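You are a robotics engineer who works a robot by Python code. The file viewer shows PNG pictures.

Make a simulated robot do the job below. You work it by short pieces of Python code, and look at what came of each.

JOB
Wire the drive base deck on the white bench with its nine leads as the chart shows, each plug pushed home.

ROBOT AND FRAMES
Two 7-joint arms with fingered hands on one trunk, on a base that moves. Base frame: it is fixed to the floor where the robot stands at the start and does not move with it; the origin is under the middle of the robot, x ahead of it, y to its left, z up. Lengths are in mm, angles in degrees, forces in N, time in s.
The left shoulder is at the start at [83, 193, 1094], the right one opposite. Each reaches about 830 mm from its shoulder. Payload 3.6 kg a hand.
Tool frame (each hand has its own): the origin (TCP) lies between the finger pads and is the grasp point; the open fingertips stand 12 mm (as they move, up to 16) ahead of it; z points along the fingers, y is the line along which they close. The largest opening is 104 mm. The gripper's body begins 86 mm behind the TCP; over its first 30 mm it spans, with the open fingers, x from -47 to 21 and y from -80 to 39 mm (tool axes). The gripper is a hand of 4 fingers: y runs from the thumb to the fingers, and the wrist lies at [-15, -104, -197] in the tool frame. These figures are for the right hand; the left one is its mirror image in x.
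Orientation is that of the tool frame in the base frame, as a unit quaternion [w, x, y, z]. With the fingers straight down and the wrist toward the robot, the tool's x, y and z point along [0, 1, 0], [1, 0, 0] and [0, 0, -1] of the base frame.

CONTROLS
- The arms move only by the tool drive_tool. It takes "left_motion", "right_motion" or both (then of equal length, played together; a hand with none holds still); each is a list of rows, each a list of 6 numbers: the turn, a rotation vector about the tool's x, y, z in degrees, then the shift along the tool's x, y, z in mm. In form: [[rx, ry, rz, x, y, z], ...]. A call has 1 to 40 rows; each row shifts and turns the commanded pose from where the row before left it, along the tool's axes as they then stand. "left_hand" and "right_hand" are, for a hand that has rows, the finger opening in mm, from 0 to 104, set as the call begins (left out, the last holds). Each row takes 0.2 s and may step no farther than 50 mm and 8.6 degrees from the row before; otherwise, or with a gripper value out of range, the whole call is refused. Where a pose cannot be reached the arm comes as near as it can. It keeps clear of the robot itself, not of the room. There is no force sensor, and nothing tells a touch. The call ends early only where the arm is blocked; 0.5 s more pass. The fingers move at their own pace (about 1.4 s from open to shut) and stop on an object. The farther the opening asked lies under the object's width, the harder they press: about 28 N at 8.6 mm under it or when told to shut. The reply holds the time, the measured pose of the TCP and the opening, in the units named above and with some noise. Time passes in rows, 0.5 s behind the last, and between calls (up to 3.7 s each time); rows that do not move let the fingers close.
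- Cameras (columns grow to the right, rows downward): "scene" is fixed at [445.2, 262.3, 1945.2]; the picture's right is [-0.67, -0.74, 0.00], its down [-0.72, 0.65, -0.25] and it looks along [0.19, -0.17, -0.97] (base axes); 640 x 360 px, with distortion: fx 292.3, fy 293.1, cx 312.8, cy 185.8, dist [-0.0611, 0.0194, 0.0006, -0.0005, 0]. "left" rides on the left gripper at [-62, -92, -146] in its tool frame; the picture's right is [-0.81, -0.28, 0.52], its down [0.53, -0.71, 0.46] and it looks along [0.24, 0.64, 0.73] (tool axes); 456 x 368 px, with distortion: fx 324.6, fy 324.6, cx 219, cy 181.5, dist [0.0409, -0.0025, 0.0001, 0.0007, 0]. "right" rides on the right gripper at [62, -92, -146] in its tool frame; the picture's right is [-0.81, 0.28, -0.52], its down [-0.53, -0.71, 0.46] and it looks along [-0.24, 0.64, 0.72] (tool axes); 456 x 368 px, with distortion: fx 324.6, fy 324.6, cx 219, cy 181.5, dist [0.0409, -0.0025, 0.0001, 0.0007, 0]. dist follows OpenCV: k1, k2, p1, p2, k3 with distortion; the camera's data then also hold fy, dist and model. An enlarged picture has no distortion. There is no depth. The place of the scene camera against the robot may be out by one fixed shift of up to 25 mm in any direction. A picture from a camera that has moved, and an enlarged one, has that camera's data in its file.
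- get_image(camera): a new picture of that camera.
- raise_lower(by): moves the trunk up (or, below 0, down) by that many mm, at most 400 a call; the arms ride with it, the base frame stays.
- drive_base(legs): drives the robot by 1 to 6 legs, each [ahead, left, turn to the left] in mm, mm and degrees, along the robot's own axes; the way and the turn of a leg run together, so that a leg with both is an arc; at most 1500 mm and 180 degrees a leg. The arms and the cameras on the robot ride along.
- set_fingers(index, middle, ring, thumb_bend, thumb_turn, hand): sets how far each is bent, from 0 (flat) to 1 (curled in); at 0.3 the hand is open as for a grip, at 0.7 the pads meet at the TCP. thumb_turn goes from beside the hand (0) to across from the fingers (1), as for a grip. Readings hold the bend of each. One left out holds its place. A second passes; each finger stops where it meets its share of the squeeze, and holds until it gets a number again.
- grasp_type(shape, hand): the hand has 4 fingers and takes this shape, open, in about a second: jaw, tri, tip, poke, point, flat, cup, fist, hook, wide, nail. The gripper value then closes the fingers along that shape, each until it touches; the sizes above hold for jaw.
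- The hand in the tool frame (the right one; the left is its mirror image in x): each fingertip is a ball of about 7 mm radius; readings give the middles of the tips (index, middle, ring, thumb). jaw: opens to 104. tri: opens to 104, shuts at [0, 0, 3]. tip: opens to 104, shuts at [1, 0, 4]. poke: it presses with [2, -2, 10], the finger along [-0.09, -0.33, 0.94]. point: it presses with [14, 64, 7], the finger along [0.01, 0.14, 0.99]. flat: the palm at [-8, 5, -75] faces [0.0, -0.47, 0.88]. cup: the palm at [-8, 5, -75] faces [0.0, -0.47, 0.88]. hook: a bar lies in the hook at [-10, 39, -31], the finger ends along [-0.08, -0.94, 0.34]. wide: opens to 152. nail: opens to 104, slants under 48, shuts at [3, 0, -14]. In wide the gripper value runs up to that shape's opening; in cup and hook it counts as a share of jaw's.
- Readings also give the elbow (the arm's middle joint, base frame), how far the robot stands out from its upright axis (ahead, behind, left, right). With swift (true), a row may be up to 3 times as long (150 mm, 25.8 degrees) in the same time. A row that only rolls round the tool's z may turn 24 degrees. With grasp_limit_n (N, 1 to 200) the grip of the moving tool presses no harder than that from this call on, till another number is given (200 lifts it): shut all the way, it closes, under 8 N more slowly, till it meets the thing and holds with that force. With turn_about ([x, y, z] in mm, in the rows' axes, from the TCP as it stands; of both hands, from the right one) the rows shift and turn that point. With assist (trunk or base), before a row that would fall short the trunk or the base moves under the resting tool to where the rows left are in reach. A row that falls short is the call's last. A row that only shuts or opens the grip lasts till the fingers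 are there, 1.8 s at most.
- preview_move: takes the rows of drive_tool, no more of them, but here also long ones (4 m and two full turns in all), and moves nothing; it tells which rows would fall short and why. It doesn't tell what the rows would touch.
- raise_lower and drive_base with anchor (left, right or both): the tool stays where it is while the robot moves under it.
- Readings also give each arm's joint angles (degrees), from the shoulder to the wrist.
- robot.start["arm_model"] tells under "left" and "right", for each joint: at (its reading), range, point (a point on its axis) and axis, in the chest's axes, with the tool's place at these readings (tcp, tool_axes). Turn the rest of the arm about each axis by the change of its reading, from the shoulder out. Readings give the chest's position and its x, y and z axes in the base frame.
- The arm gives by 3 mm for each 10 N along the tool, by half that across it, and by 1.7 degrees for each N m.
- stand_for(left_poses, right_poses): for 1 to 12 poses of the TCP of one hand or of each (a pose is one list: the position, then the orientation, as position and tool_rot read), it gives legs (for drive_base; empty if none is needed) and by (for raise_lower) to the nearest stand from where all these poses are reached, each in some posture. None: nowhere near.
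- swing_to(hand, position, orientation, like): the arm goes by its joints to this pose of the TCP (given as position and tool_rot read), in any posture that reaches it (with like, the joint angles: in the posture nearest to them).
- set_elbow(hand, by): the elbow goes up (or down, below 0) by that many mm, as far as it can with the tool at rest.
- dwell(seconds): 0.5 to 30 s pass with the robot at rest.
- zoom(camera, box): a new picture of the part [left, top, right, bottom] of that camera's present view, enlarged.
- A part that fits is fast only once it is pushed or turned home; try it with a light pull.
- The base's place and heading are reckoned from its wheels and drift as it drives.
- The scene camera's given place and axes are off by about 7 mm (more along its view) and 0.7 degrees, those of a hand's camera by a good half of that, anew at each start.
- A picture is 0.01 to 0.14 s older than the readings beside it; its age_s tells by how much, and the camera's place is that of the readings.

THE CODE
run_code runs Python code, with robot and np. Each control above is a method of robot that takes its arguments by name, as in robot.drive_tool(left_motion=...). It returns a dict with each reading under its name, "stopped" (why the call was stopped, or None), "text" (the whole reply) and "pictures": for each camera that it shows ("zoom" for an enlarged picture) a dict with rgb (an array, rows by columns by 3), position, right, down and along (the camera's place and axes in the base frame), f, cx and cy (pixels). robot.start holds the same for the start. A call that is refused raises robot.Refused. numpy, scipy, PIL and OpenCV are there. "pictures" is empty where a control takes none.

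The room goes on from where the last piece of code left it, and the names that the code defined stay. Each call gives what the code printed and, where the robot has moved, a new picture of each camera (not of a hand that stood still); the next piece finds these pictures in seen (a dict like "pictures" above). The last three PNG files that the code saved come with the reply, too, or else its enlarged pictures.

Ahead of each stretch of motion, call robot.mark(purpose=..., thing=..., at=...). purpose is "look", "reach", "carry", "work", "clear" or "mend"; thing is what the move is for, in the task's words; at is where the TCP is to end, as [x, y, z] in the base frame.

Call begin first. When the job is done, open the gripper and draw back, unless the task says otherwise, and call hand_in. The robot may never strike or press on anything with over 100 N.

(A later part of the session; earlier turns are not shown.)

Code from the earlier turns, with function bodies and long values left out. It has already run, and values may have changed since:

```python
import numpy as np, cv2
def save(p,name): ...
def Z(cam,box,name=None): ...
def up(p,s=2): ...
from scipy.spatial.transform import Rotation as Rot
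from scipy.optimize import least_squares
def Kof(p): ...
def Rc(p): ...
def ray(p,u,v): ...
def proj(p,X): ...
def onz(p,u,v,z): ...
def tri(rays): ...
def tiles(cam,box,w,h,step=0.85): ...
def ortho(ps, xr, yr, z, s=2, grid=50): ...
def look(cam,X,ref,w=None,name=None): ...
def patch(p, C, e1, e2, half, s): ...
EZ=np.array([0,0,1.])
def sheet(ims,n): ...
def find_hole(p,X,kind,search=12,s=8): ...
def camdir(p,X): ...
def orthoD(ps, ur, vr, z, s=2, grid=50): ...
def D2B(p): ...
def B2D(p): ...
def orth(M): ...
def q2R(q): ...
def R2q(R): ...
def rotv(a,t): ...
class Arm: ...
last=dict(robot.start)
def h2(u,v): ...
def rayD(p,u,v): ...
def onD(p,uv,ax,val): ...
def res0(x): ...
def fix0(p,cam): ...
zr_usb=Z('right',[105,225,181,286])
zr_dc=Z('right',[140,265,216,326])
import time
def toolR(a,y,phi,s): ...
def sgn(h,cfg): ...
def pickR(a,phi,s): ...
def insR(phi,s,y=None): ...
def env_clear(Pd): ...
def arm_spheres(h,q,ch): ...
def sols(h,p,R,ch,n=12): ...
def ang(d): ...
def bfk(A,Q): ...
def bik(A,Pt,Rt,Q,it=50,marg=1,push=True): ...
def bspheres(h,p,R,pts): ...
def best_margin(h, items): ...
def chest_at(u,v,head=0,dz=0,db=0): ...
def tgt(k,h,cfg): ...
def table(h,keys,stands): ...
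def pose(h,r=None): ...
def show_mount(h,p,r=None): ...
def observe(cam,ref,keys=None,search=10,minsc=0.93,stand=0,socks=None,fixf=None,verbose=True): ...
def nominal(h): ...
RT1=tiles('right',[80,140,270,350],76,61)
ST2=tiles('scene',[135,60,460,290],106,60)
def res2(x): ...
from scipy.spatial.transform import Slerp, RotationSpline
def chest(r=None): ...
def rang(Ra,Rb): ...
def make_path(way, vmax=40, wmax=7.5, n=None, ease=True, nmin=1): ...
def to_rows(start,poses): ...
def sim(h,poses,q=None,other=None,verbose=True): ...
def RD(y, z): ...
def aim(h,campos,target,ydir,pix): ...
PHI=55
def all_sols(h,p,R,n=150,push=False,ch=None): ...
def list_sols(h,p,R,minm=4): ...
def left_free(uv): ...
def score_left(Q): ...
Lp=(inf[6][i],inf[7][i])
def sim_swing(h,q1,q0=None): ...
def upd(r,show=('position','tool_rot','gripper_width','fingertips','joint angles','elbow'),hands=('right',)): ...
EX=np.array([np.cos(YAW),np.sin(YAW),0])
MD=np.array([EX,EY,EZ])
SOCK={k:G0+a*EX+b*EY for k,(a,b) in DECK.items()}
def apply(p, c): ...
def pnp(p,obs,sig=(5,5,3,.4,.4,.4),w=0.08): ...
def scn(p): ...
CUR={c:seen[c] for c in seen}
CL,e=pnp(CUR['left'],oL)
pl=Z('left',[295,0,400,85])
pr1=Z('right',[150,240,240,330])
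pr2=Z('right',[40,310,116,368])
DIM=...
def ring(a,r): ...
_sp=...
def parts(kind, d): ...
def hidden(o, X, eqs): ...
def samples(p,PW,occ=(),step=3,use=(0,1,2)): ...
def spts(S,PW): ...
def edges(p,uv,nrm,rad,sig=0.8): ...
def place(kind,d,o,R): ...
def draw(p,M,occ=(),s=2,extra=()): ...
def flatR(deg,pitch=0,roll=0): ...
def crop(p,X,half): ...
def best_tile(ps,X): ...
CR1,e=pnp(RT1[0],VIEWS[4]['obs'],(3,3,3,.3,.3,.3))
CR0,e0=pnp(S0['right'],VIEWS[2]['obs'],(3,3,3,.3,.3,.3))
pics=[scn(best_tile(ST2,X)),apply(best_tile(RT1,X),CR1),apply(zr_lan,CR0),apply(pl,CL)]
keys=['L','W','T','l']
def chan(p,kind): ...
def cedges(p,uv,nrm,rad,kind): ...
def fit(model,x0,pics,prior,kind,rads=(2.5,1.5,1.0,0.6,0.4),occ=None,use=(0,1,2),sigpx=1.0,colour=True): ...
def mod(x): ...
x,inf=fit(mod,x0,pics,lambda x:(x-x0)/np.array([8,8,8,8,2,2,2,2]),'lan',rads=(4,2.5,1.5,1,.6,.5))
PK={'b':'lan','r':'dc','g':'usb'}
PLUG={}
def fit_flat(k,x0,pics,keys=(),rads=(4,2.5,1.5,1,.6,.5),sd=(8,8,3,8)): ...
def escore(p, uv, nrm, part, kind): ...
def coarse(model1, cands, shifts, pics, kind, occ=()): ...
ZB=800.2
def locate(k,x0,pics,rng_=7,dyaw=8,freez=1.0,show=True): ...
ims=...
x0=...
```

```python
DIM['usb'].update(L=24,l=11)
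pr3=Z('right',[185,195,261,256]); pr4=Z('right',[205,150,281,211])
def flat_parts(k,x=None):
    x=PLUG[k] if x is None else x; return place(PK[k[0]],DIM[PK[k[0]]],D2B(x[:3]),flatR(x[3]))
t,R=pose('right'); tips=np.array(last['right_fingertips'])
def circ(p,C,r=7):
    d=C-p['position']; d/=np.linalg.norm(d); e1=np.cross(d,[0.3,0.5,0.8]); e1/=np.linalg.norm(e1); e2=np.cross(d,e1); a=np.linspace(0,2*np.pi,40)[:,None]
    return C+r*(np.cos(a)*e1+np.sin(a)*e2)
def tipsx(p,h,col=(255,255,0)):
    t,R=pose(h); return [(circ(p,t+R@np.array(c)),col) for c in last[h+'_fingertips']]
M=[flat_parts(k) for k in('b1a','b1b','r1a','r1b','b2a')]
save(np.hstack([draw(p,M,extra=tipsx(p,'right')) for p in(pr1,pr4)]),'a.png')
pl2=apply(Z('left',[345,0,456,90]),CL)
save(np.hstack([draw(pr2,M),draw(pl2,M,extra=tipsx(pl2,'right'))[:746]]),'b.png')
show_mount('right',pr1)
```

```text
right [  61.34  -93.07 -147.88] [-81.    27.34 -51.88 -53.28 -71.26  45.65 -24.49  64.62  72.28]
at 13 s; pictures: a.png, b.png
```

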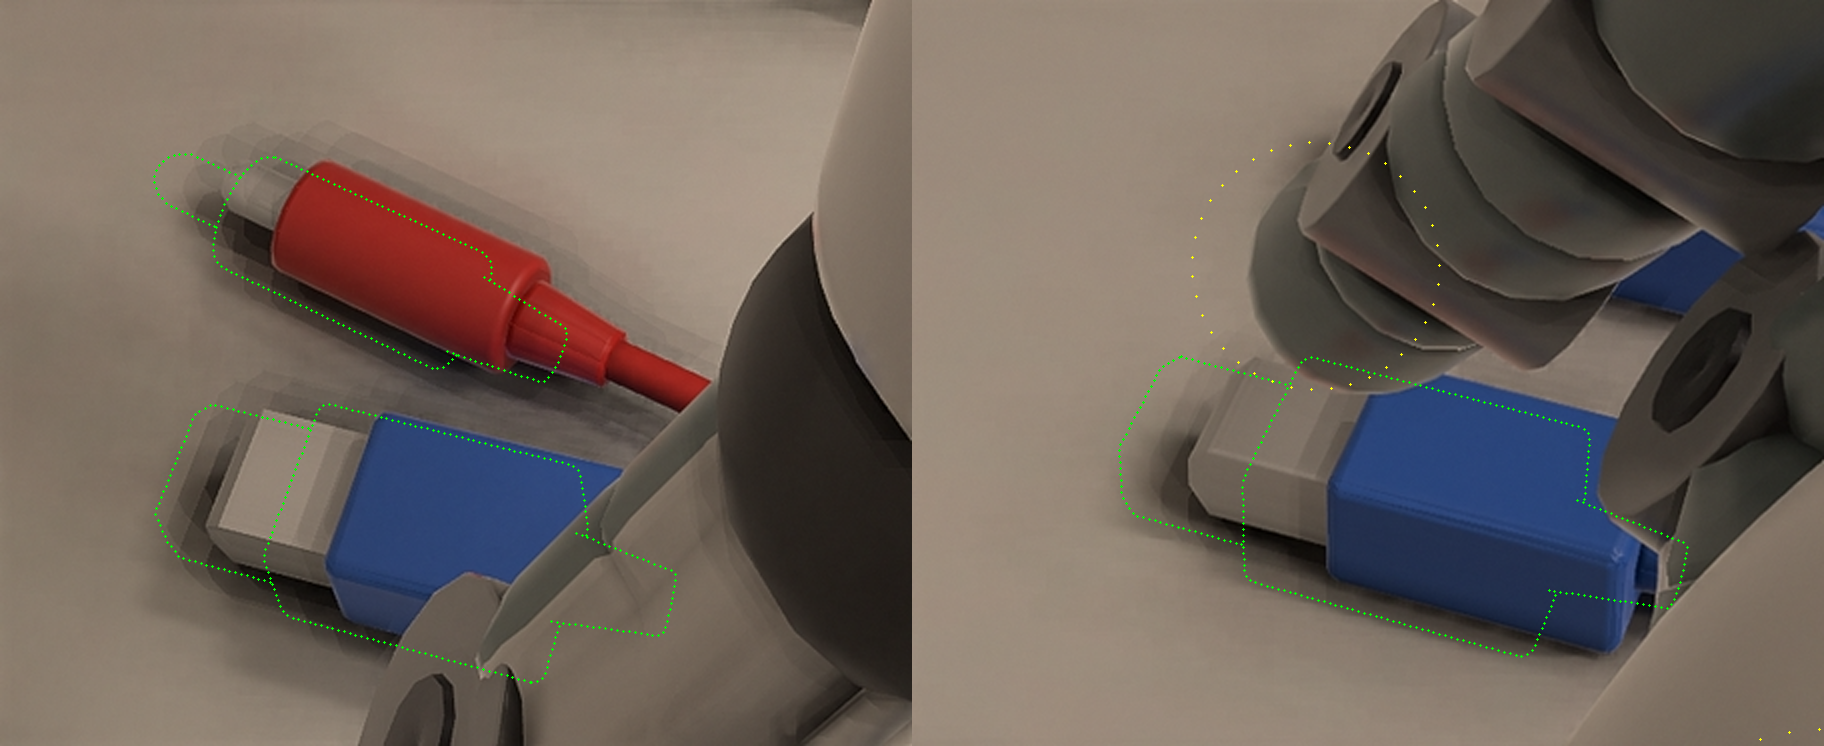

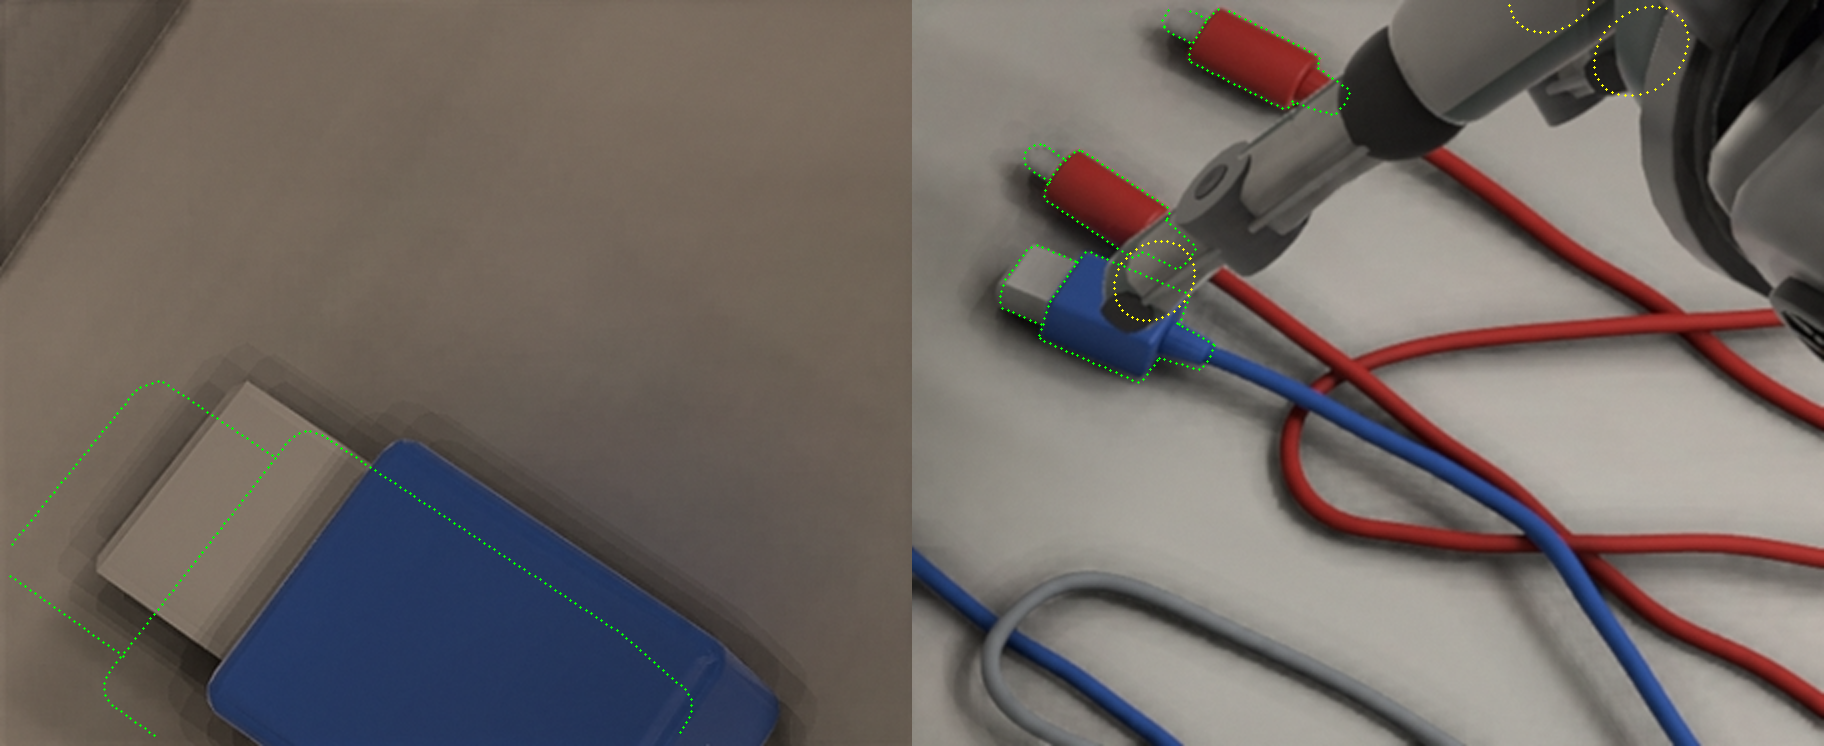

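```python
OFF={'right':D2B([2,0,0.]),'left':D2B([0,0,0.])}   # true minus read
CMD={}
def move(h,way,grip=None,n=None,vmax=40,wmax=7.5,limit=None,check=True,ease=True,nmin=1,pre=0,post=0,start=None,quiet=False,**kw):
    st=start or pose(h); poses=make_path([st]+list(way),vmax,wmax,n,ease,nmin)
    if check: sim(h,poses)
    rows=[[0]*6]*pre+to_rows(st,poses)+[[0]*6]*post; a={h+'_motion':rows}
    if check:
        tx=robot.preview_move(**a)['text']
        if 'every row is in reach' not in tx: print('PREVIEW',tx); return None
    if grip is not None: a[h+'_hand']=grip
    if limit is not None: a['grasp_limit_n']=limit
    r=robot.drive_tool(**a,**kw); upd(r,hands=() if quiet else (h,)); CMD[h]=way[-1]
    p,R=pose(h); print('  miss',B2D(p-way[-1][0]),'ang %.2f'%rang(R,way[-1][1]))
    for c,pc in r['pictures'].items(): CUR[c]=pc
    return r
Rg=pickR(ang(3.7),PHI,1); TM=np.array([0.5,0,3.5])
def tcp_for(h,P,R,tm=None): return np.array(P)-R@(TM if tm is None else tm)-OFF[h]
hov=tcp_for('right',D2B([870,-115,830]),Rg)
robot.mark(purpose='reach',thing='blue lead, first plug',at=hov.tolist())
r=move('right',[(hov,Rg)],grip=23,n=7)
print(last['right_fingertips'],last['right_bend'],r['pictures'].keys())
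```

```text
right rows 7 max err 0.0 min clear 51 (sphere 9) min margin 38 end [ 21.  20.   9.  87. -19. -63. 103.] elbow [445.   6. 985.]
t=14.5 stopped=None
 right uvz=[ 864.69 -115.55  831.2 ] w=23.4 tips=[[2.4, 8.6, 0.4], [0.4, -12.6, 1.1]] q=[22, 18, 12, 87, -20, -62, 101] elbow=[445.  16. 980.]
["right joints allow a turn about the tool's z of: [160.0, -360.0]"]
  miss [-0.89 -0.4  -1.38] ang 0.15
[[2.4, 8.6, 0.4], [-9.3, -4.4, -48.6], [-25.2, -6.7, -56.4], [0.4, -12.6, 1.1]] [0.7, 0.94, 0.96, 0.62, 1.0] dict_keys([])
at 14 s; pictures: scene, right
```

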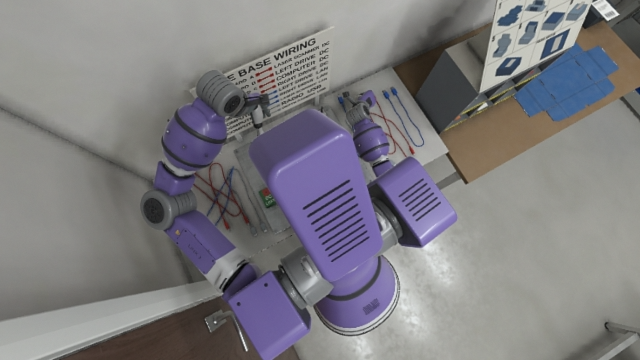

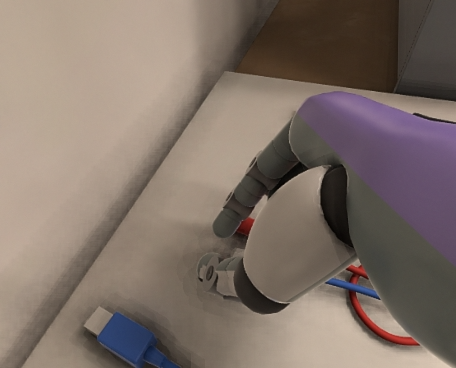

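```python
MOUNT={'right':(np.array([64.,-93,-145.4]),nominal('right')[1]),'left':(np.array([-62.,-92,-146]),nominal('left')[1])}
def own(p,h,off=True):
    t,R=pose(h); q={k:v for k,v in p.items()}; q['position']=t+R@MOUNT[h][0]+(OFF[h] if off else 0); q['right'],q['down'],q['along']=(R@MOUNT[h][1]).T; return q
def tipsx(p,h,col=(255,255,0),idx=(0,3)):
    t,R=pose(h); return [(circ(p,t+OFF[h]+R@np.array(last[h+'_fingertips'][i])),col) for i in idx]
pa=own(Z('right',[180,205,286,305]),'right'); pb=apply(Z('left',[330,0,420,72]),CL)
M=[flat_parts(k) for k in('b1a','b1b','r1a')]
save(np.hstack([draw(pa,M,extra=tipsx(pa,'right')),draw(pb,M,extra=tipsx(pb,'right'))]),'a.png')
print(robot.get_image(camera='right')['text'])
```

```text
taken
at 14 s; pictures: a.png
```

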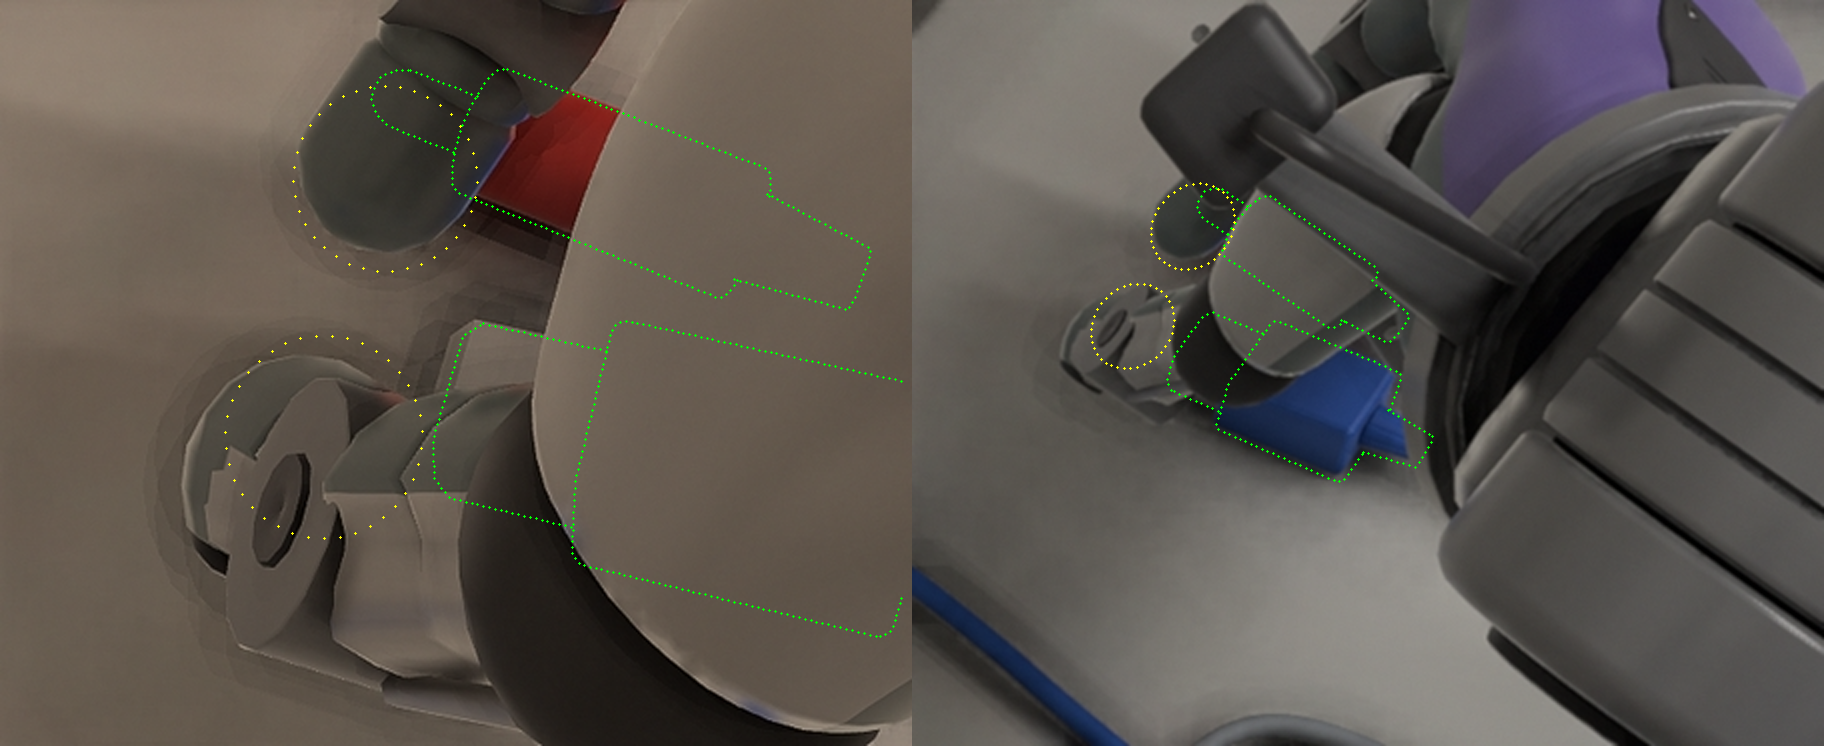

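```python
r=robot.dwell(seconds=0.6); upd(r); print(last['right_fingertips'],last['right_bend'])
```

```text
t=15.1 stopped=None
 right uvz=[ 864.82 -116.04  831.  ] w=22.4 tips=[[0.3, 18.4, 4.1], [-0.5, -19.1, 2.1]] q=[22, 18, 12, 87, -20, -62, 101] elbow=[445.  16. 980.]
[[0.3, 18.4, 4.1], [-8.8, -4.8, -47.6], [-24.6, -7.3, -55.7], [-0.5, -19.1, 2.1]] [0.61, 0.93, 0.95, 0.62, 1.0]
at 15 s; pictures: scene
```

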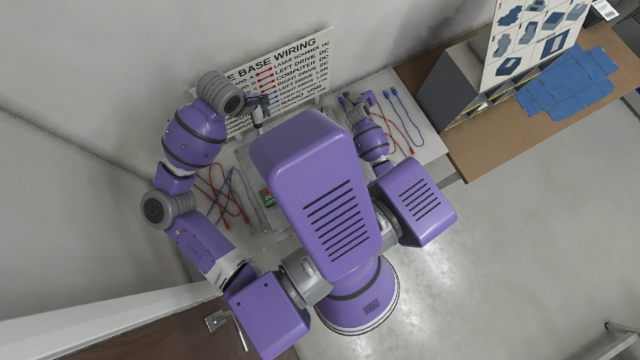

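```python
pa=own(Z('right',[180,200,290,315]),'right'); pb=apply(Z('left',[330,0,420,72]),CL)
save(np.hstack([draw(pa,M,extra=tipsx(pa,'right')),draw(pb,M,extra=tipsx(pb,'right'))]),'a.png')
pc=scn(Z('scene',[325,75,432,135])); save(draw(pc,[],extra=tipsx(pc,'right',idx=(0,1,2,3))),'b.png')
```

```text
at 15 s; pictures: a.png, b.png
```

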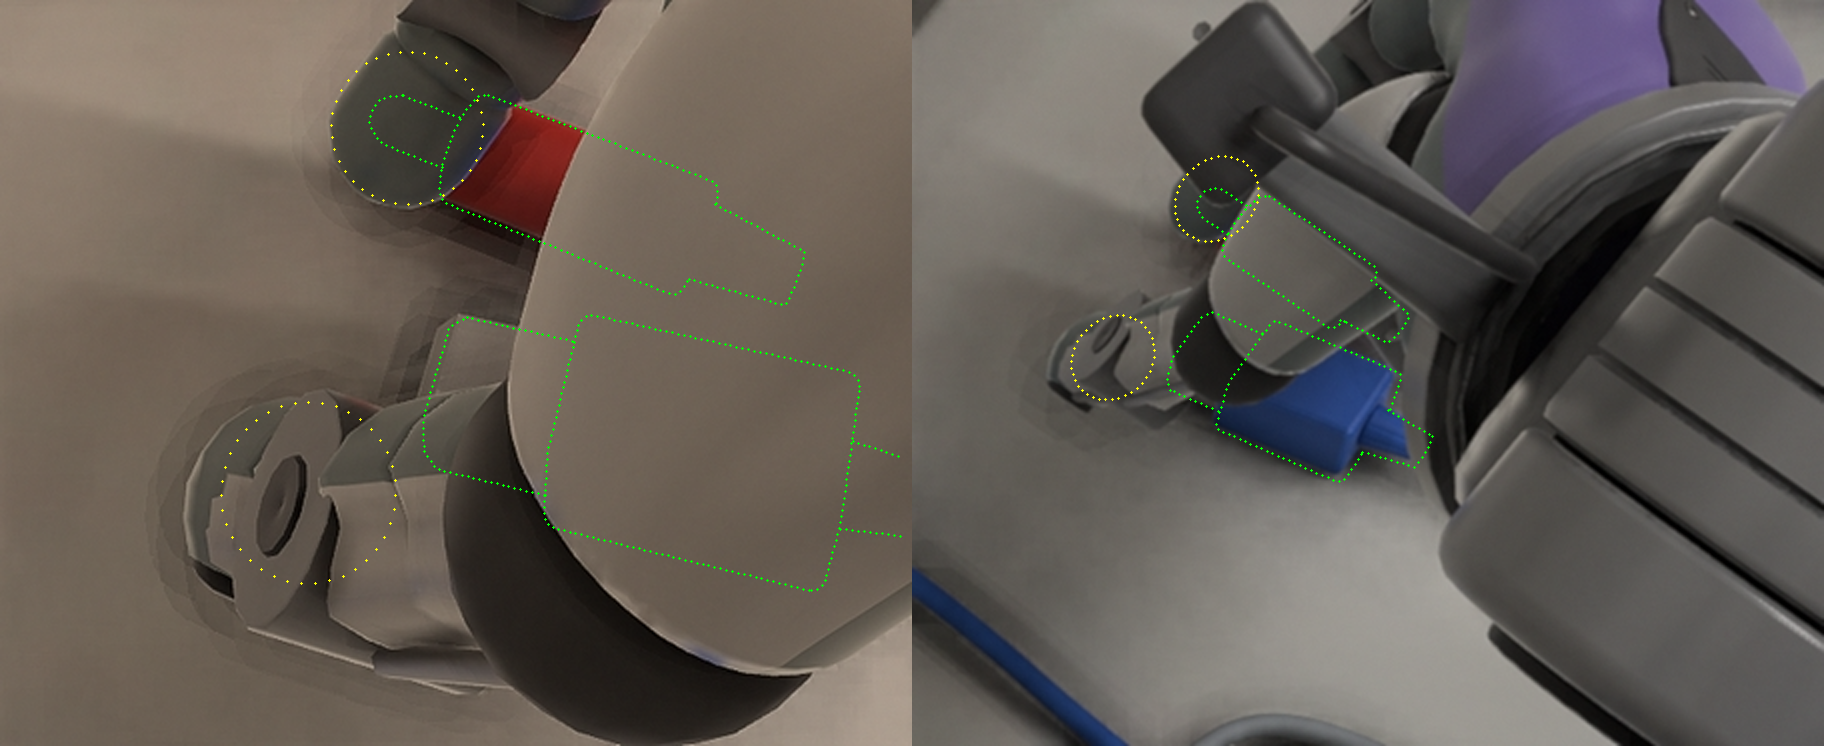

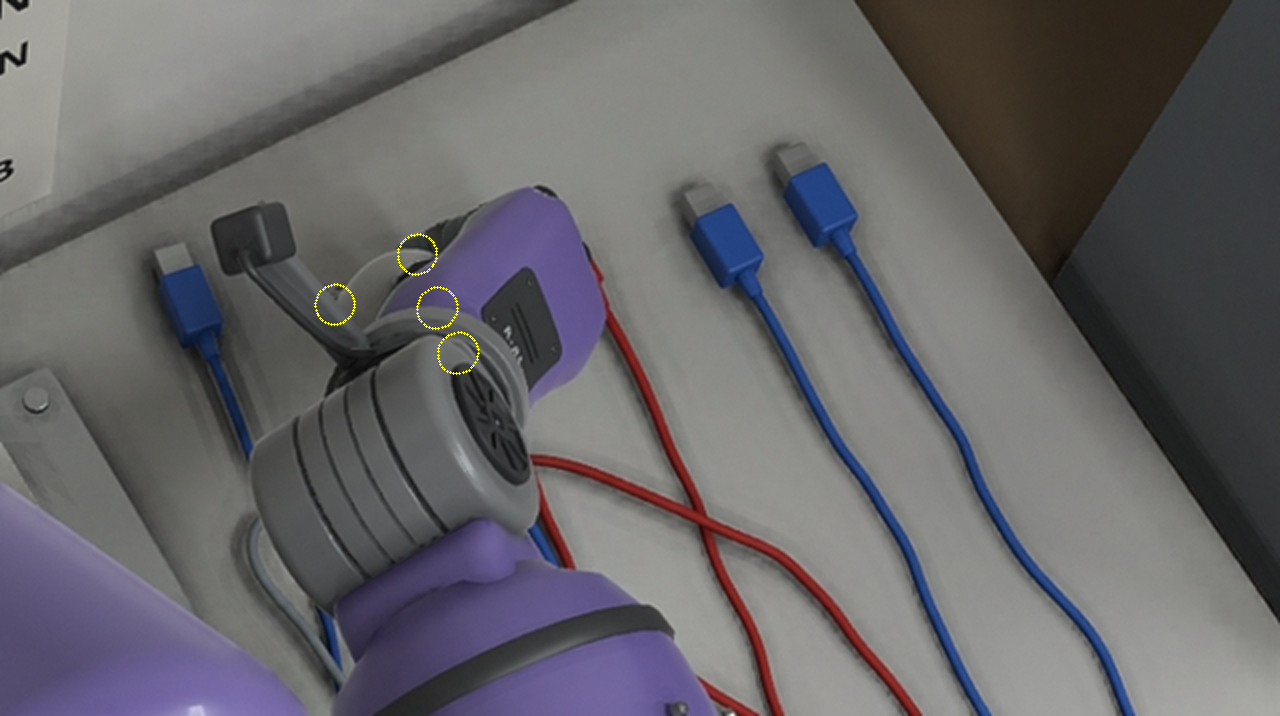

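```python
def Wp(h,uvz): return D2B(uvz)-OFF[h]
g=Wp('right',[833.9,-122.6,811.3])
robot.mark(purpose='reach',thing='blue lead, first plug',at=g.tolist())
r=move('right',[(Wp('right',[866.8,-116,818]),Rg),(Wp('right',[865,-116.3,811.6]),Rg),(Wp('right',[854.2,-121.3,811.3]),Rg),(g,Rg)],vmax=7,post=1)
def both(boxr=(165,195,290,315),M=(),h='right',Xl=None,wl=90):
    pa=own(Z(h,boxr),h); t,R=pose(h); o='left' if h=='right' else 'right'
    pb=apply(look(o,t if Xl is None else Xl,CUR[o],wl),CL)
    A=draw(pa,M,extra=tipsx(pa,h)); B=draw(pb,M,extra=tipsx(pb,h)); n=min(len(A),len(B)); save(np.hstack([A[:n],B[:n]]),'a.png'); return pa,pb
pa,pb=both(M=[flat_parts('b1b'),flat_parts('r1a')])
```

```text
right rows 9 max err 0.0 min clear 29 (sphere 9) min margin 41 end [ 15.  20.  11.  90. -18. -60. 105.] elbow [412.   1. 981.]
t=17.3 stopped=None
 right uvz=[ 833.91 -122.7   811.7 ] w=23.3 tips=[[0.3, 18.4, 4.1], [0.4, -20.3, 2.8]] q=[16, 18, 13, 90, -20, -59, 102] elbow=[412.  10. 980.]
["right joints allow a turn about the tool's z of: [190.0, -350.0]"]
  miss [ 2.01 -0.1   0.4 ] ang 0.08
at 17 s; pictures: scene, right, a.png
```

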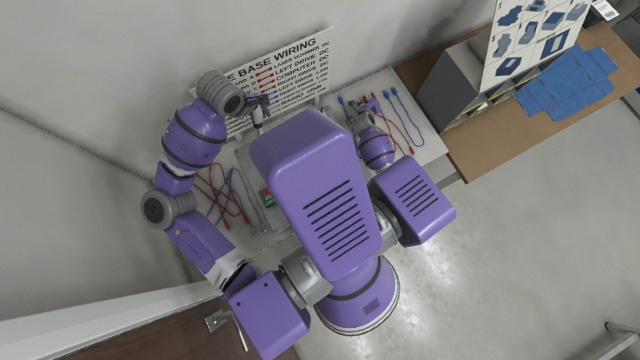

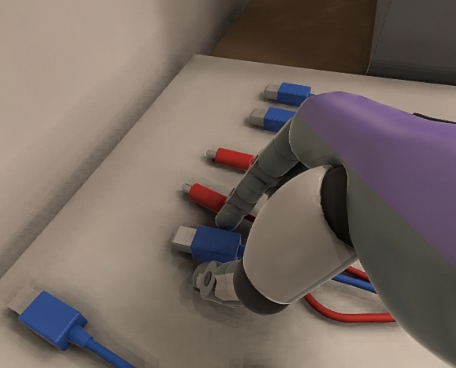

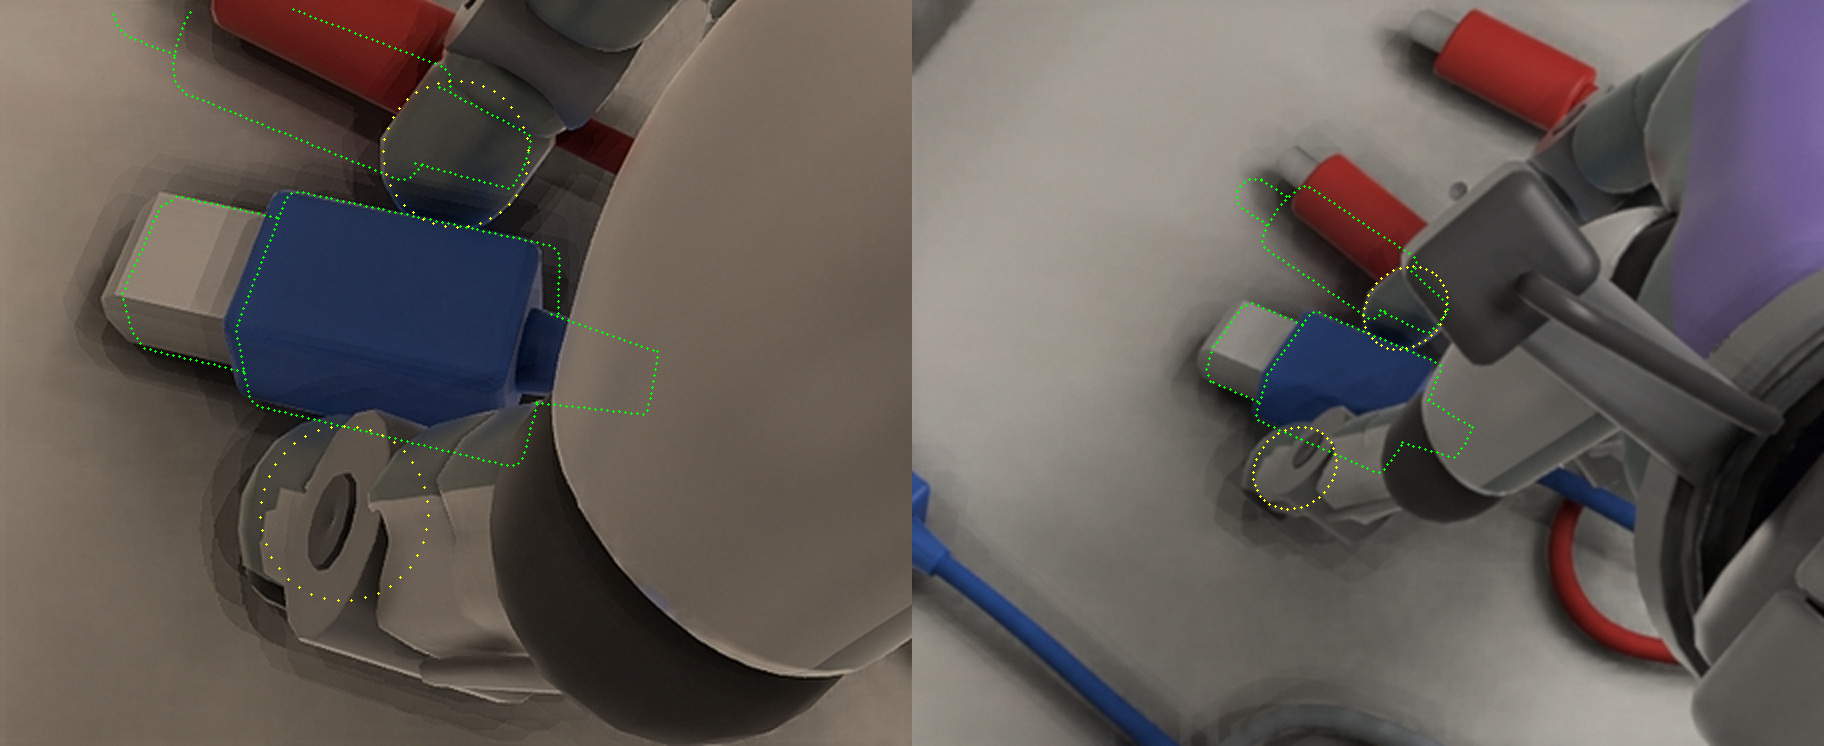

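```python
def grip(h,w,limit=None,n=1):
    a={h+'_motion':[[0]*6]*n,h+'_hand':w}
    if limit is not None: a['grasp_limit_n']=limit
    r=robot.drive_tool(**a); upd(r,hands=(h,)); return r
robot.mark(purpose='reach',thing='blue lead, first plug',at=g.tolist())
r=grip('right',6,n=3); print(last['right_fingertips'],last['right_bend'])
pa,pb=both(M=[flat_parts('b1b')])
```

```text
t=18.9 stopped=None
 right uvz=[ 833.88 -122.61  811.7 ] w=14.2 tips=[[0.5, 12.0, 5.1], [-0.7, -13.1, 2.5]] q=[16, 18, 13, 90, -20, -59, 102] elbow=[412.  10. 980.]
["right joints allow a turn about the tool's z of: [190.0, -350.0]"]
[[0.5, 12.0, 5.1], [-9.5, -3.2, -54.5], [-25.5, -5.6, -62.0], [-0.7, -13.1, 2.5]] [0.66, 0.98, 1.0, 0.65, 1.0]
at 19 s; pictures: scene, right, a.png
```

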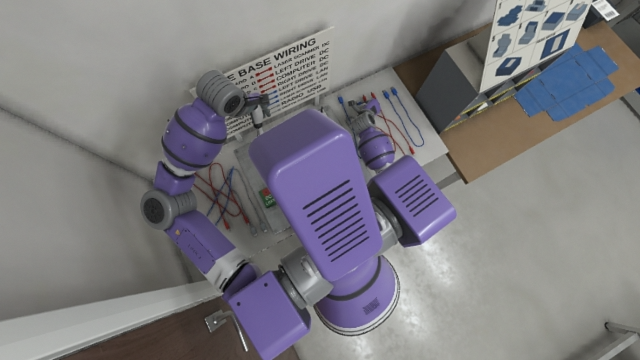

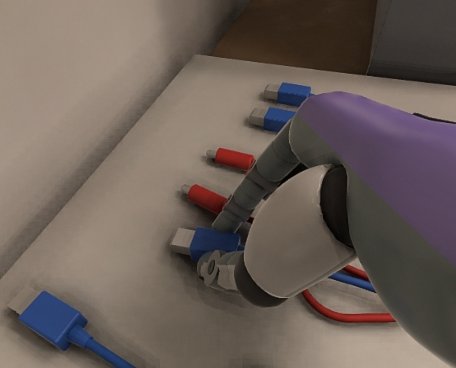

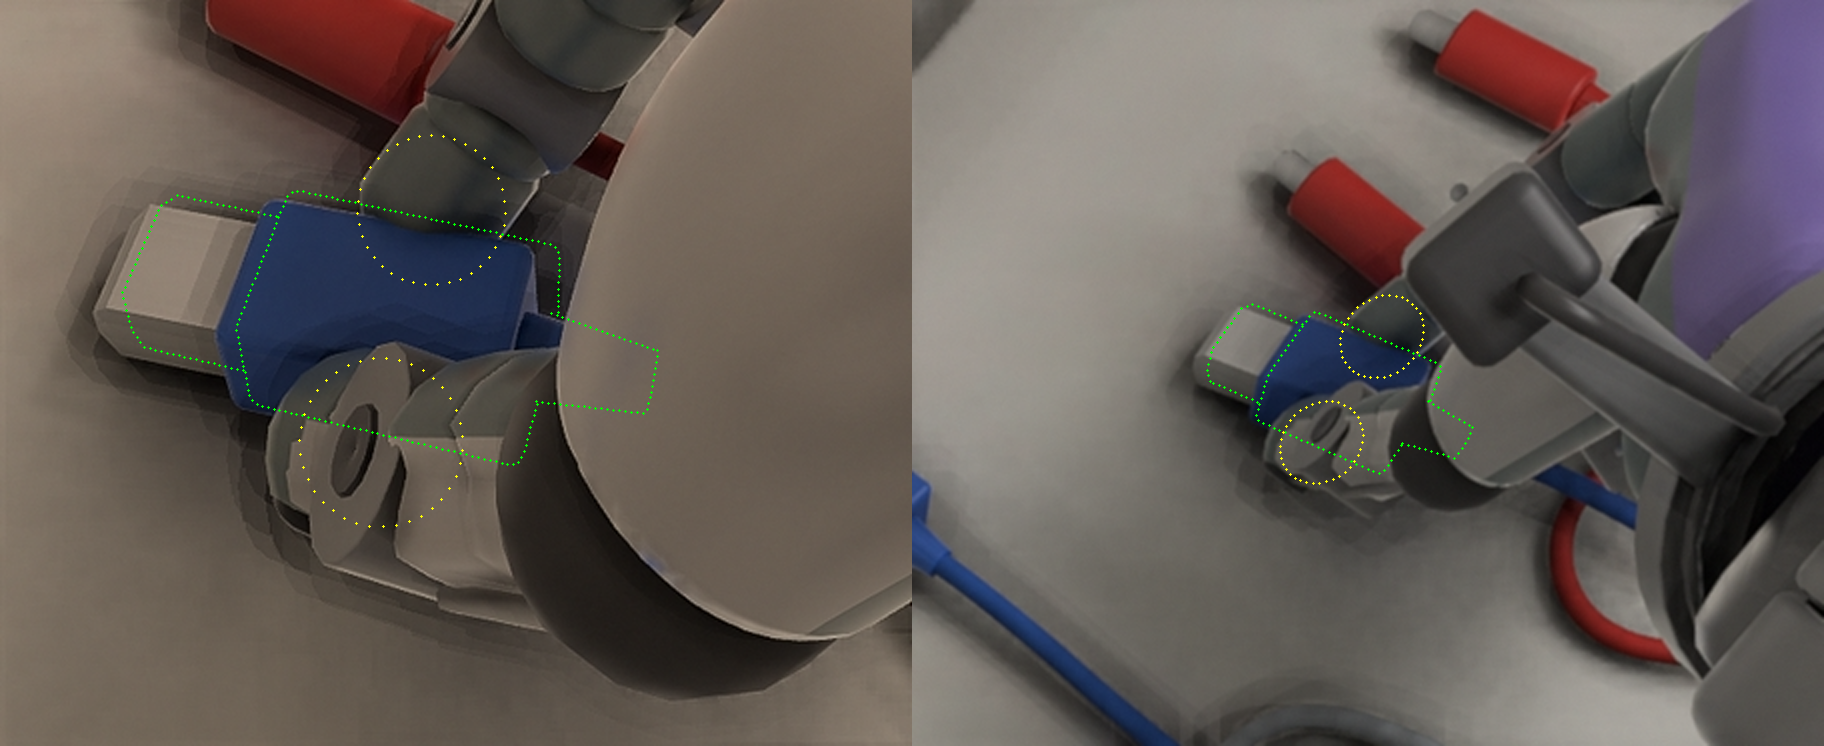

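```python
t,R=pose('right'); top=t+D2B([-12,12,60])
robot.mark(purpose='carry',thing='blue lead, first plug to RIGHT DRIVE LAN',at=top.tolist())
r=move('right',[(t+[0,0,15],R),(top,R)],vmax=20)
def intool(p,h):
    q=dict(p); q['position']=MOUNT[h][0]; q['right'],q['down'],q['along']=MOUNT[h][1].T; return q
def hand_occ(h):
    # thumb and its ball, as flat masks 100 mm before the camera (tool axes)
    o,Rm=MOUNT[h]; m=1 if h=='right' else -1; th=np.array(last[h+'_fingertips'][3]); c=(th-o)@Rm; uv=c[:2]/c[2]*324.6*[m,1]
    out=[]
    for poly,k in(([(-21,-1),(-13,-15),(0,-18),(29,-16),(55,35),(15,35),(-16,20)],1),([(24,-14),(29,-35),(42,-60),(75,-95),(185,-65),(85,45),(35,35)],1)):
        P=(np.array(poly,float)+uv)*[m,1]/324.6; P=np.c_[P,np.ones(len(P))]
        out.append(np.r_[P*100,P*102]@Rm.T+o)
    sp=np.concatenate([_sp*[i,j,k] for i in(1,-1) for j in(1,-1) for k in(1,-1)])
    out.append(np.array(last[h+'_fingertips'][0])+7.5*sp)
    return out
def nomhold(h,phi,s,back):
    a=np.array([s*np.sin(np.radians(phi)),0,np.cos(np.radians(phi))]); y=np.array([0,1.,0]); tp=np.array(last[h+'_fingertips']); mid=(tp[0]+tp[3])/2
    return mid+a*back,np.array([a,y,np.cross(a,y)]).T,mid
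HOLD={}
def inhand(h,kind,phi=None,s=None,back=15,keys=(),init=None,ybias=0.0,ysd=0.5,extra=(),show='a.png',rng_=5,rots=None):
    phi=PHI if phi is None else phi; s=s or sgn(h,'B'); o0,R0,mid=nomhold(h,phi,s,back); m=1 if h=='right' else -1
    c=intool(CUR[h],h); u,v=proj(c,o0-3*R0[:,0]); p=intool(Z(h,[u-38,v-30,u+38,v+31]),h); p['occ']=hand_occ(h)
    def pz(x): return o0+R0@x[:3],R0@Rot.from_rotvec(np.radians(x[3:6])).as_matrix()
    def mod(x):
        d=dict(DIM[kind]); d.update(zip(keys,x[6:]))
        if kind=='dc': d['T']=d['W']; d['t']=d['w']
        return [place(kind,d,*pz(x))]
    if init is None:
        g=np.arange(-rng_,rng_+.1,0.4); sh=np.array([R0@[a,0,b] for a in g for b in g])
        cands=rots or [(0,b,c_) for b in(-8,-4,0,4,8) for c_ in((0,) if kind!='dc' else(-8,-4,0,4,8))]
        sc,c_,d=coarse(lambda c_:place(kind,DIM[kind],*pz(np.r_[0,0,0,c_])),cands,sh,[p],kind); init=np.r_[R0.T@d,c_]
    x0=np.r_[init,[DIM[kind][k] for k in keys]]
    def prior(x):
        o,Rr=pz(x); cen=o-Rr[:,0]*((o-mid)@Rr[:,0])
        return np.r_[(cen[1]-mid[1]-ybias)/ysd,x[0]/6,x[2]/4,x[3]/(0.01 if kind=='dc' else 3),x[4]/10,x[5]/(8 if kind=='dc' else 3),(x[6:]-x0[6:])/0.6]
    x,inf=fit(mod,x0,[p]+list(extra),prior,kind,rads=(1.2,.8,.5,.3,.25))
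    o,Rr=pz(x); HOLD[h]=dict(kind=kind,o=o,R=Rr,x=x[:6],p=p); tip=o+Rr[:,0]*DIM[kind]['l']
    print('inhand x',x,'inl',inf['inl'],'sd',inf['sd'],'\n  tip',tip,'centre-mid',(o-Rr[:,0]*((o-mid)@Rr[:,0])-mid)@Rr,'back %.1f'%((o-mid)@Rr[:,0]))
    if show: save(np.hstack([draw(q,mod(x))[:740] for q in [p]+list(extra)]),show)
    return x
def other_in_tool(h,Xt,w=76,corr=None):
    o='left' if h=='right' else 'right'; t,R=pose(h); t=t+OFF[h]; c=CL if corr is None else corr
    p=apply(look(o,t+R@Xt,CUR[o],w),c); q=dict(p); q['position']=(p['position']-t)@R
    for k in('right','down','along'): q[k]=p[k]@R
    return q
x=inhand('right','lan',keys=('L','W','T','l','w','t','c','cd'))
q=other_in_tool('right',HOLD['right']['o']); save(draw(q,[place('lan',DIM['lan'],HOLD['right']['o'],HOLD['right']['R'])]),'b.png')
```

```text
right rows 5 max err 0.0 min clear 39 (sphere 9) min margin 40 end [ 13.  20.  13. 104. -16. -71.  99.] elbow [404.  -1. 981.]
t=20.4 stopped=None
 right uvz=[ 819.16 -109.86  871.5 ] w=14.1 tips=[[0.5, 12.0, 5.1], [-0.7, -13.1, 2.5]] q=[13, 19, 14, 104, -16, -71, 98] elbow=[405.   8. 979.]
["right joints allow a turn about the tool's z of: [200.0, -350.0]"]
  miss [-2.72  0.75 -0.2 ] ang 0.11
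inhand x [ 0.6  -0.04  2.5  -0.17 -1.03 -0.36 26.   15.93 13.05 11.28 11.89  7.9   1.47  0.04] inl 0.91 sd [0.25 0.49 0.85 1.23 0.75 0.47 0.6  0.17 0.34 0.17 0.3  0.51 0.59 0.15] 
  tip [20.95 -0.66 21.85] centre-mid [-0.    0.06  2.22] back 15.6
at 20 s; pictures: scene, right, a.png, b.png
```

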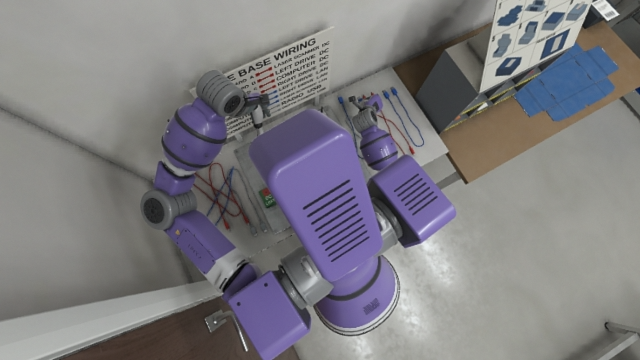

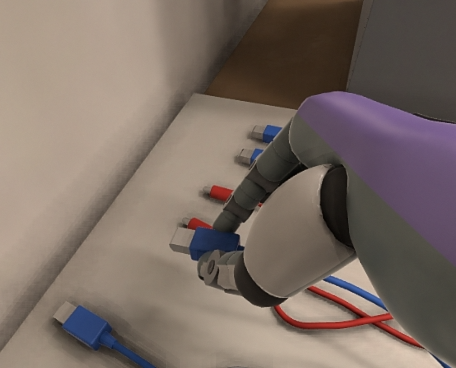

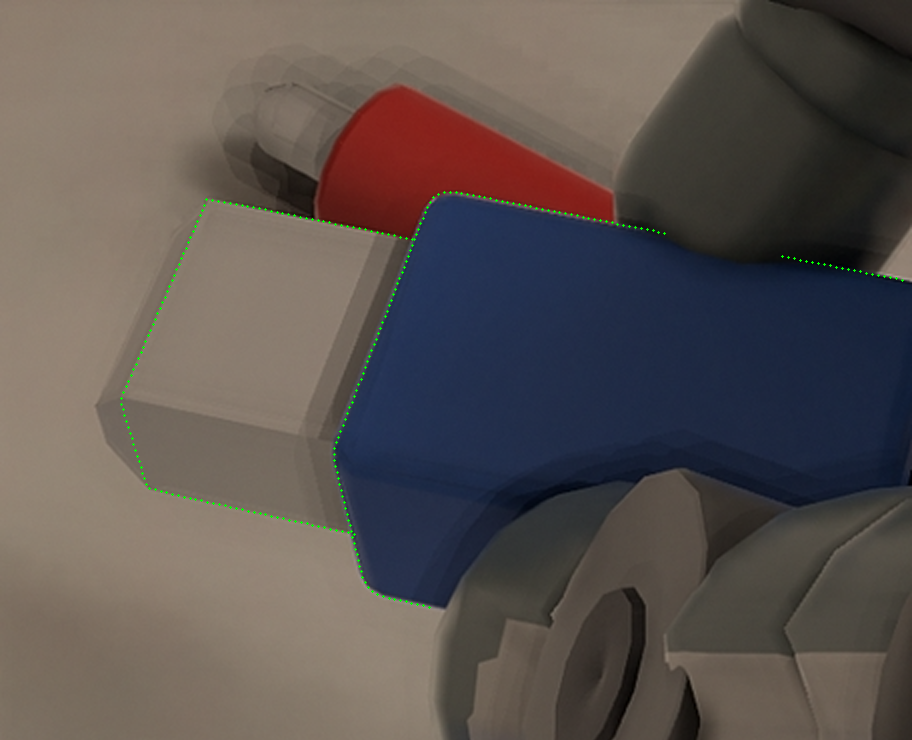

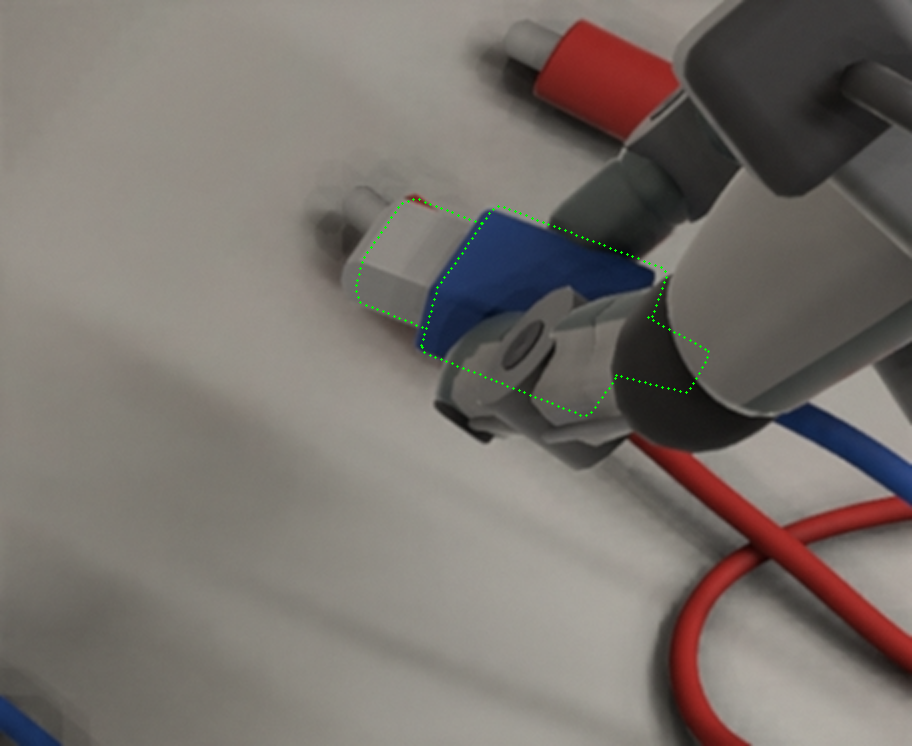

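```python
import re
DIM['lan'].update(T=13,W=16,l=13.2,w=11.9,t=7.95,c=2,cd=1.3)
x=inhand('right','lan',keys=('l','c','cd','w','t'),init=x[:6])
def prev_tips(h,row):
    tx=robot.preview_move(**{h+'_motion':[row]})['text']
    return np.array(eval(re.search(r'\(base frame\): (\[\[.*\]\])',tx).group(1)))
def cmd_off(h,n=8):
    t,R=pose(h); tp=np.array(last[h+'_fingertips']); out=[]
    for i in range(n):
        d=np.ones(3)*(i+.5)/n; out.append(prev_tips(h,[0,0,0,*(R.T@d).round(3).tolist()])-d-(t+tp@R.T))
    return np.mean(out,0)
t0=time.time(); c=cmd_off('right'); print(c@MD.T,time.time()-t0)
```

```text
inhand x [ 0.63  0.04  2.62 -0.27 -1.11 -0.33 12.75  1.61  1.14 12.09  7.57] inl 0.85 sd [0.21 0.37 0.63 1.2  0.75 0.47 0.26 0.3  0.52 0.29 0.49] 
  tip [21.86 -0.58 22.7 ] centre-mid [-0.    0.12  2.32] back 15.7
[[ 1.14  0.23  1.99]
 [ 1.95 -0.23  0.65]
 [ 1.4   0.37  0.52]
 [ 1.86  0.15  1.86]] 1.3081583976745605
at 20 s; pictures: scene, a.png
```

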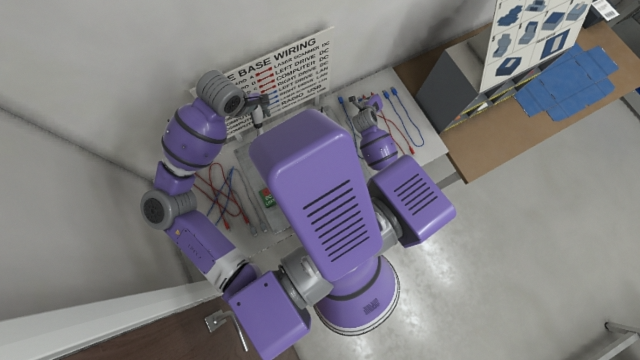

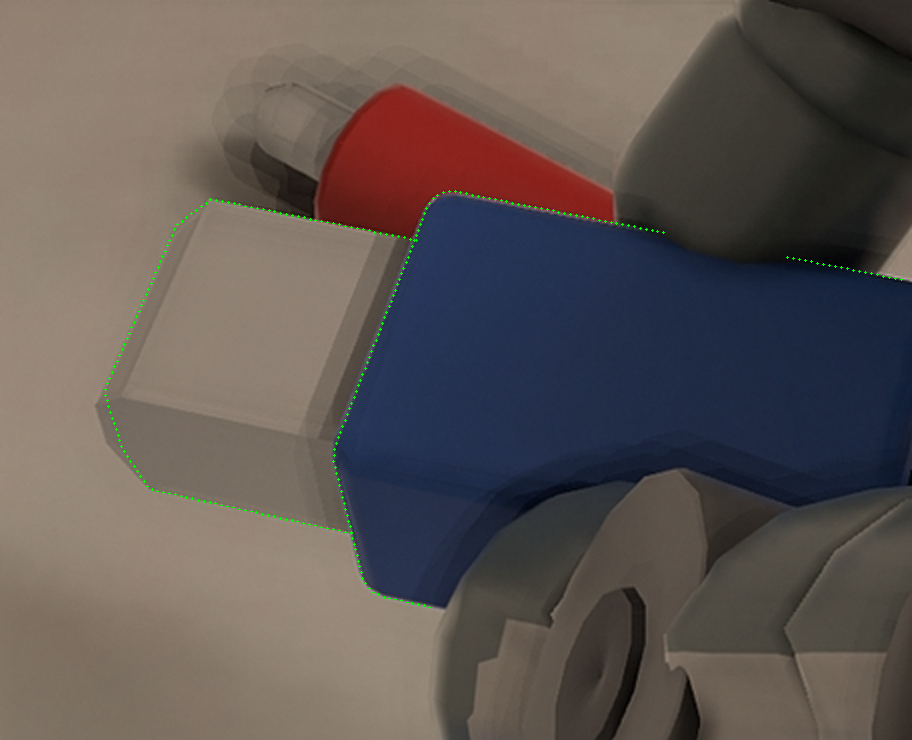

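```python
DIM['lan'].update(l=13,w=12,t=8,c=1.9,cd=1.2)
t,R=pose('right'); CMD['right']=(t+D2B([1.45,0.3,1.1]),R); CMD['left']=Lp
_env=env_clear
def env_clear(Pd):
    Pd=np.atleast_2d(Pd)
    def box(lo,hi): 
        d=np.maximum(np.array(lo)-Pd,Pd-np.array(hi)); return np.linalg.norm(np.maximum(d,0),axis=1)+np.minimum(d.max(1),0)
    return np.min([_env(Pd),box([545,20,0],[885,430,840]),box([650,198,0],[703,250,866]),box([860,42,0],[876,58,890])],axis=0)
def move(h,way,grip=None,n=None,vmax=40,wmax=7.5,limit=None,check=True,ease=True,nmin=1,pre=0,post=0,quiet=False,minclear=5,dry=False,**kw):
    st=CMD[h]; poses=make_path([st]+list(way),vmax,wmax,n,ease,nmin)
    rows=[[0]*6]*pre+to_rows(st,poses)+[[0]*6]*post; a={h+'_motion':rows}
    if check:
        o=sim(h,poses)
        if min(x[2] for x in o)<minclear: print('TOO NEAR'); return None
        tx=robot.preview_move(**a)['text']
        if 'every row is in reach' not in tx: print('PREVIEW',tx); return None
    if dry: return poses
    if grip is not None: a[h+'_hand']=grip
    if limit is not None: a['grasp_limit_n']=limit
    r=robot.drive_tool(**a,**kw); upd(r,hands=() if quiet else (h,)); CMD[h]=poses[-1]
    p,R=pose(h); print('  read-cmd',B2D(p-way[-1][0]),'ang %.2f'%rang(R,way[-1][1]))
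    if r['stopped']: print('  STOPPED; resync'); c=cmd_off(h).mean(0); CMD[h]=(p+c,R)
    return r
def upd(r,hands=('right',)):
    last.update({k:v for k,v in r.items() if k!='pictures'})
    s='t=%s stopped=%s'%(r.get('t'),r.get('stopped'))
    for h in hands:
        p,R=pose(h); s+=' | %s uvz=%s w=%s tips=%s q=%s elbow=%s'%(h,B2D(p),last[h+'_gripper_width'],[last[h+'_fingertips'][i] for i in(0,3)],np.round(last[h+'_joint angles']).astype(int).tolist(),np.round(B2D(last[h+'_elbow'])))
    print(s)
    extra=[l for l in r['text'].split('\n') if not any(l.startswith(x) for x in('t:','left_','right_','trunk','robot x','stands','chest','at ')) and 'joints allow' not in l]
    if extra: print(extra)
    return r
def full(h):
    CUR[h]=robot.get_image(camera=h)['pictures'][h]; return CUR[h]
def ins_pose(h,k,gap,wide=None,off=True):
    H=HOLD[h]; w=EX if wide is None else wide; Rp=np.array([-EZ,w,np.cross(-EZ,w)]).T; R=Rp@H['R'].T
    return SOCK[k]+EZ*(gap+DIM[H['kind']]['l'])-R@H['o']-(OFF[h] if off else 0),R
def mid_R(Ra,Rb,f=0.5): return Slerp([0,1],Rot.from_matrix([Ra,Rb]))(f).as_matrix()
hp,hR=ins_pose('right','RLAN',7); print(B2D(hp))
way=[(D2B([750,-20,925]),mid_R(R,hR,0.5)),(hp+D2B([4,-12,35]),mid_R(R,hR,0.96)),(hp,hR)]
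robot.mark(purpose='carry',thing='blue lead, first plug to RIGHT DRIVE LAN',at=hp.tolist())
r=move('right',way,vmax=25,wmax=7)
```

```text
[671.49  98.83 876.91]
right rows 19 max err 0.0 min clear 47 (sphere 9) min margin 14 end [  3.   7. -29. 119. -61. -91.   8.] elbow [335.  81. 963.]
t=24.6 stopped=None | right uvz=[674.47  99.93 877.1 ] w=14.1 tips=[[0.5, 12.0, 5.1], [-0.7, -13.1, 2.5]] q=[7, 13, -34, 119, -57, -97, 12] elbow=[358.  56. 965.]
  read-cmd [2.98 1.11 0.19] ang 0.33
at 25 s; pictures: scene, right
```

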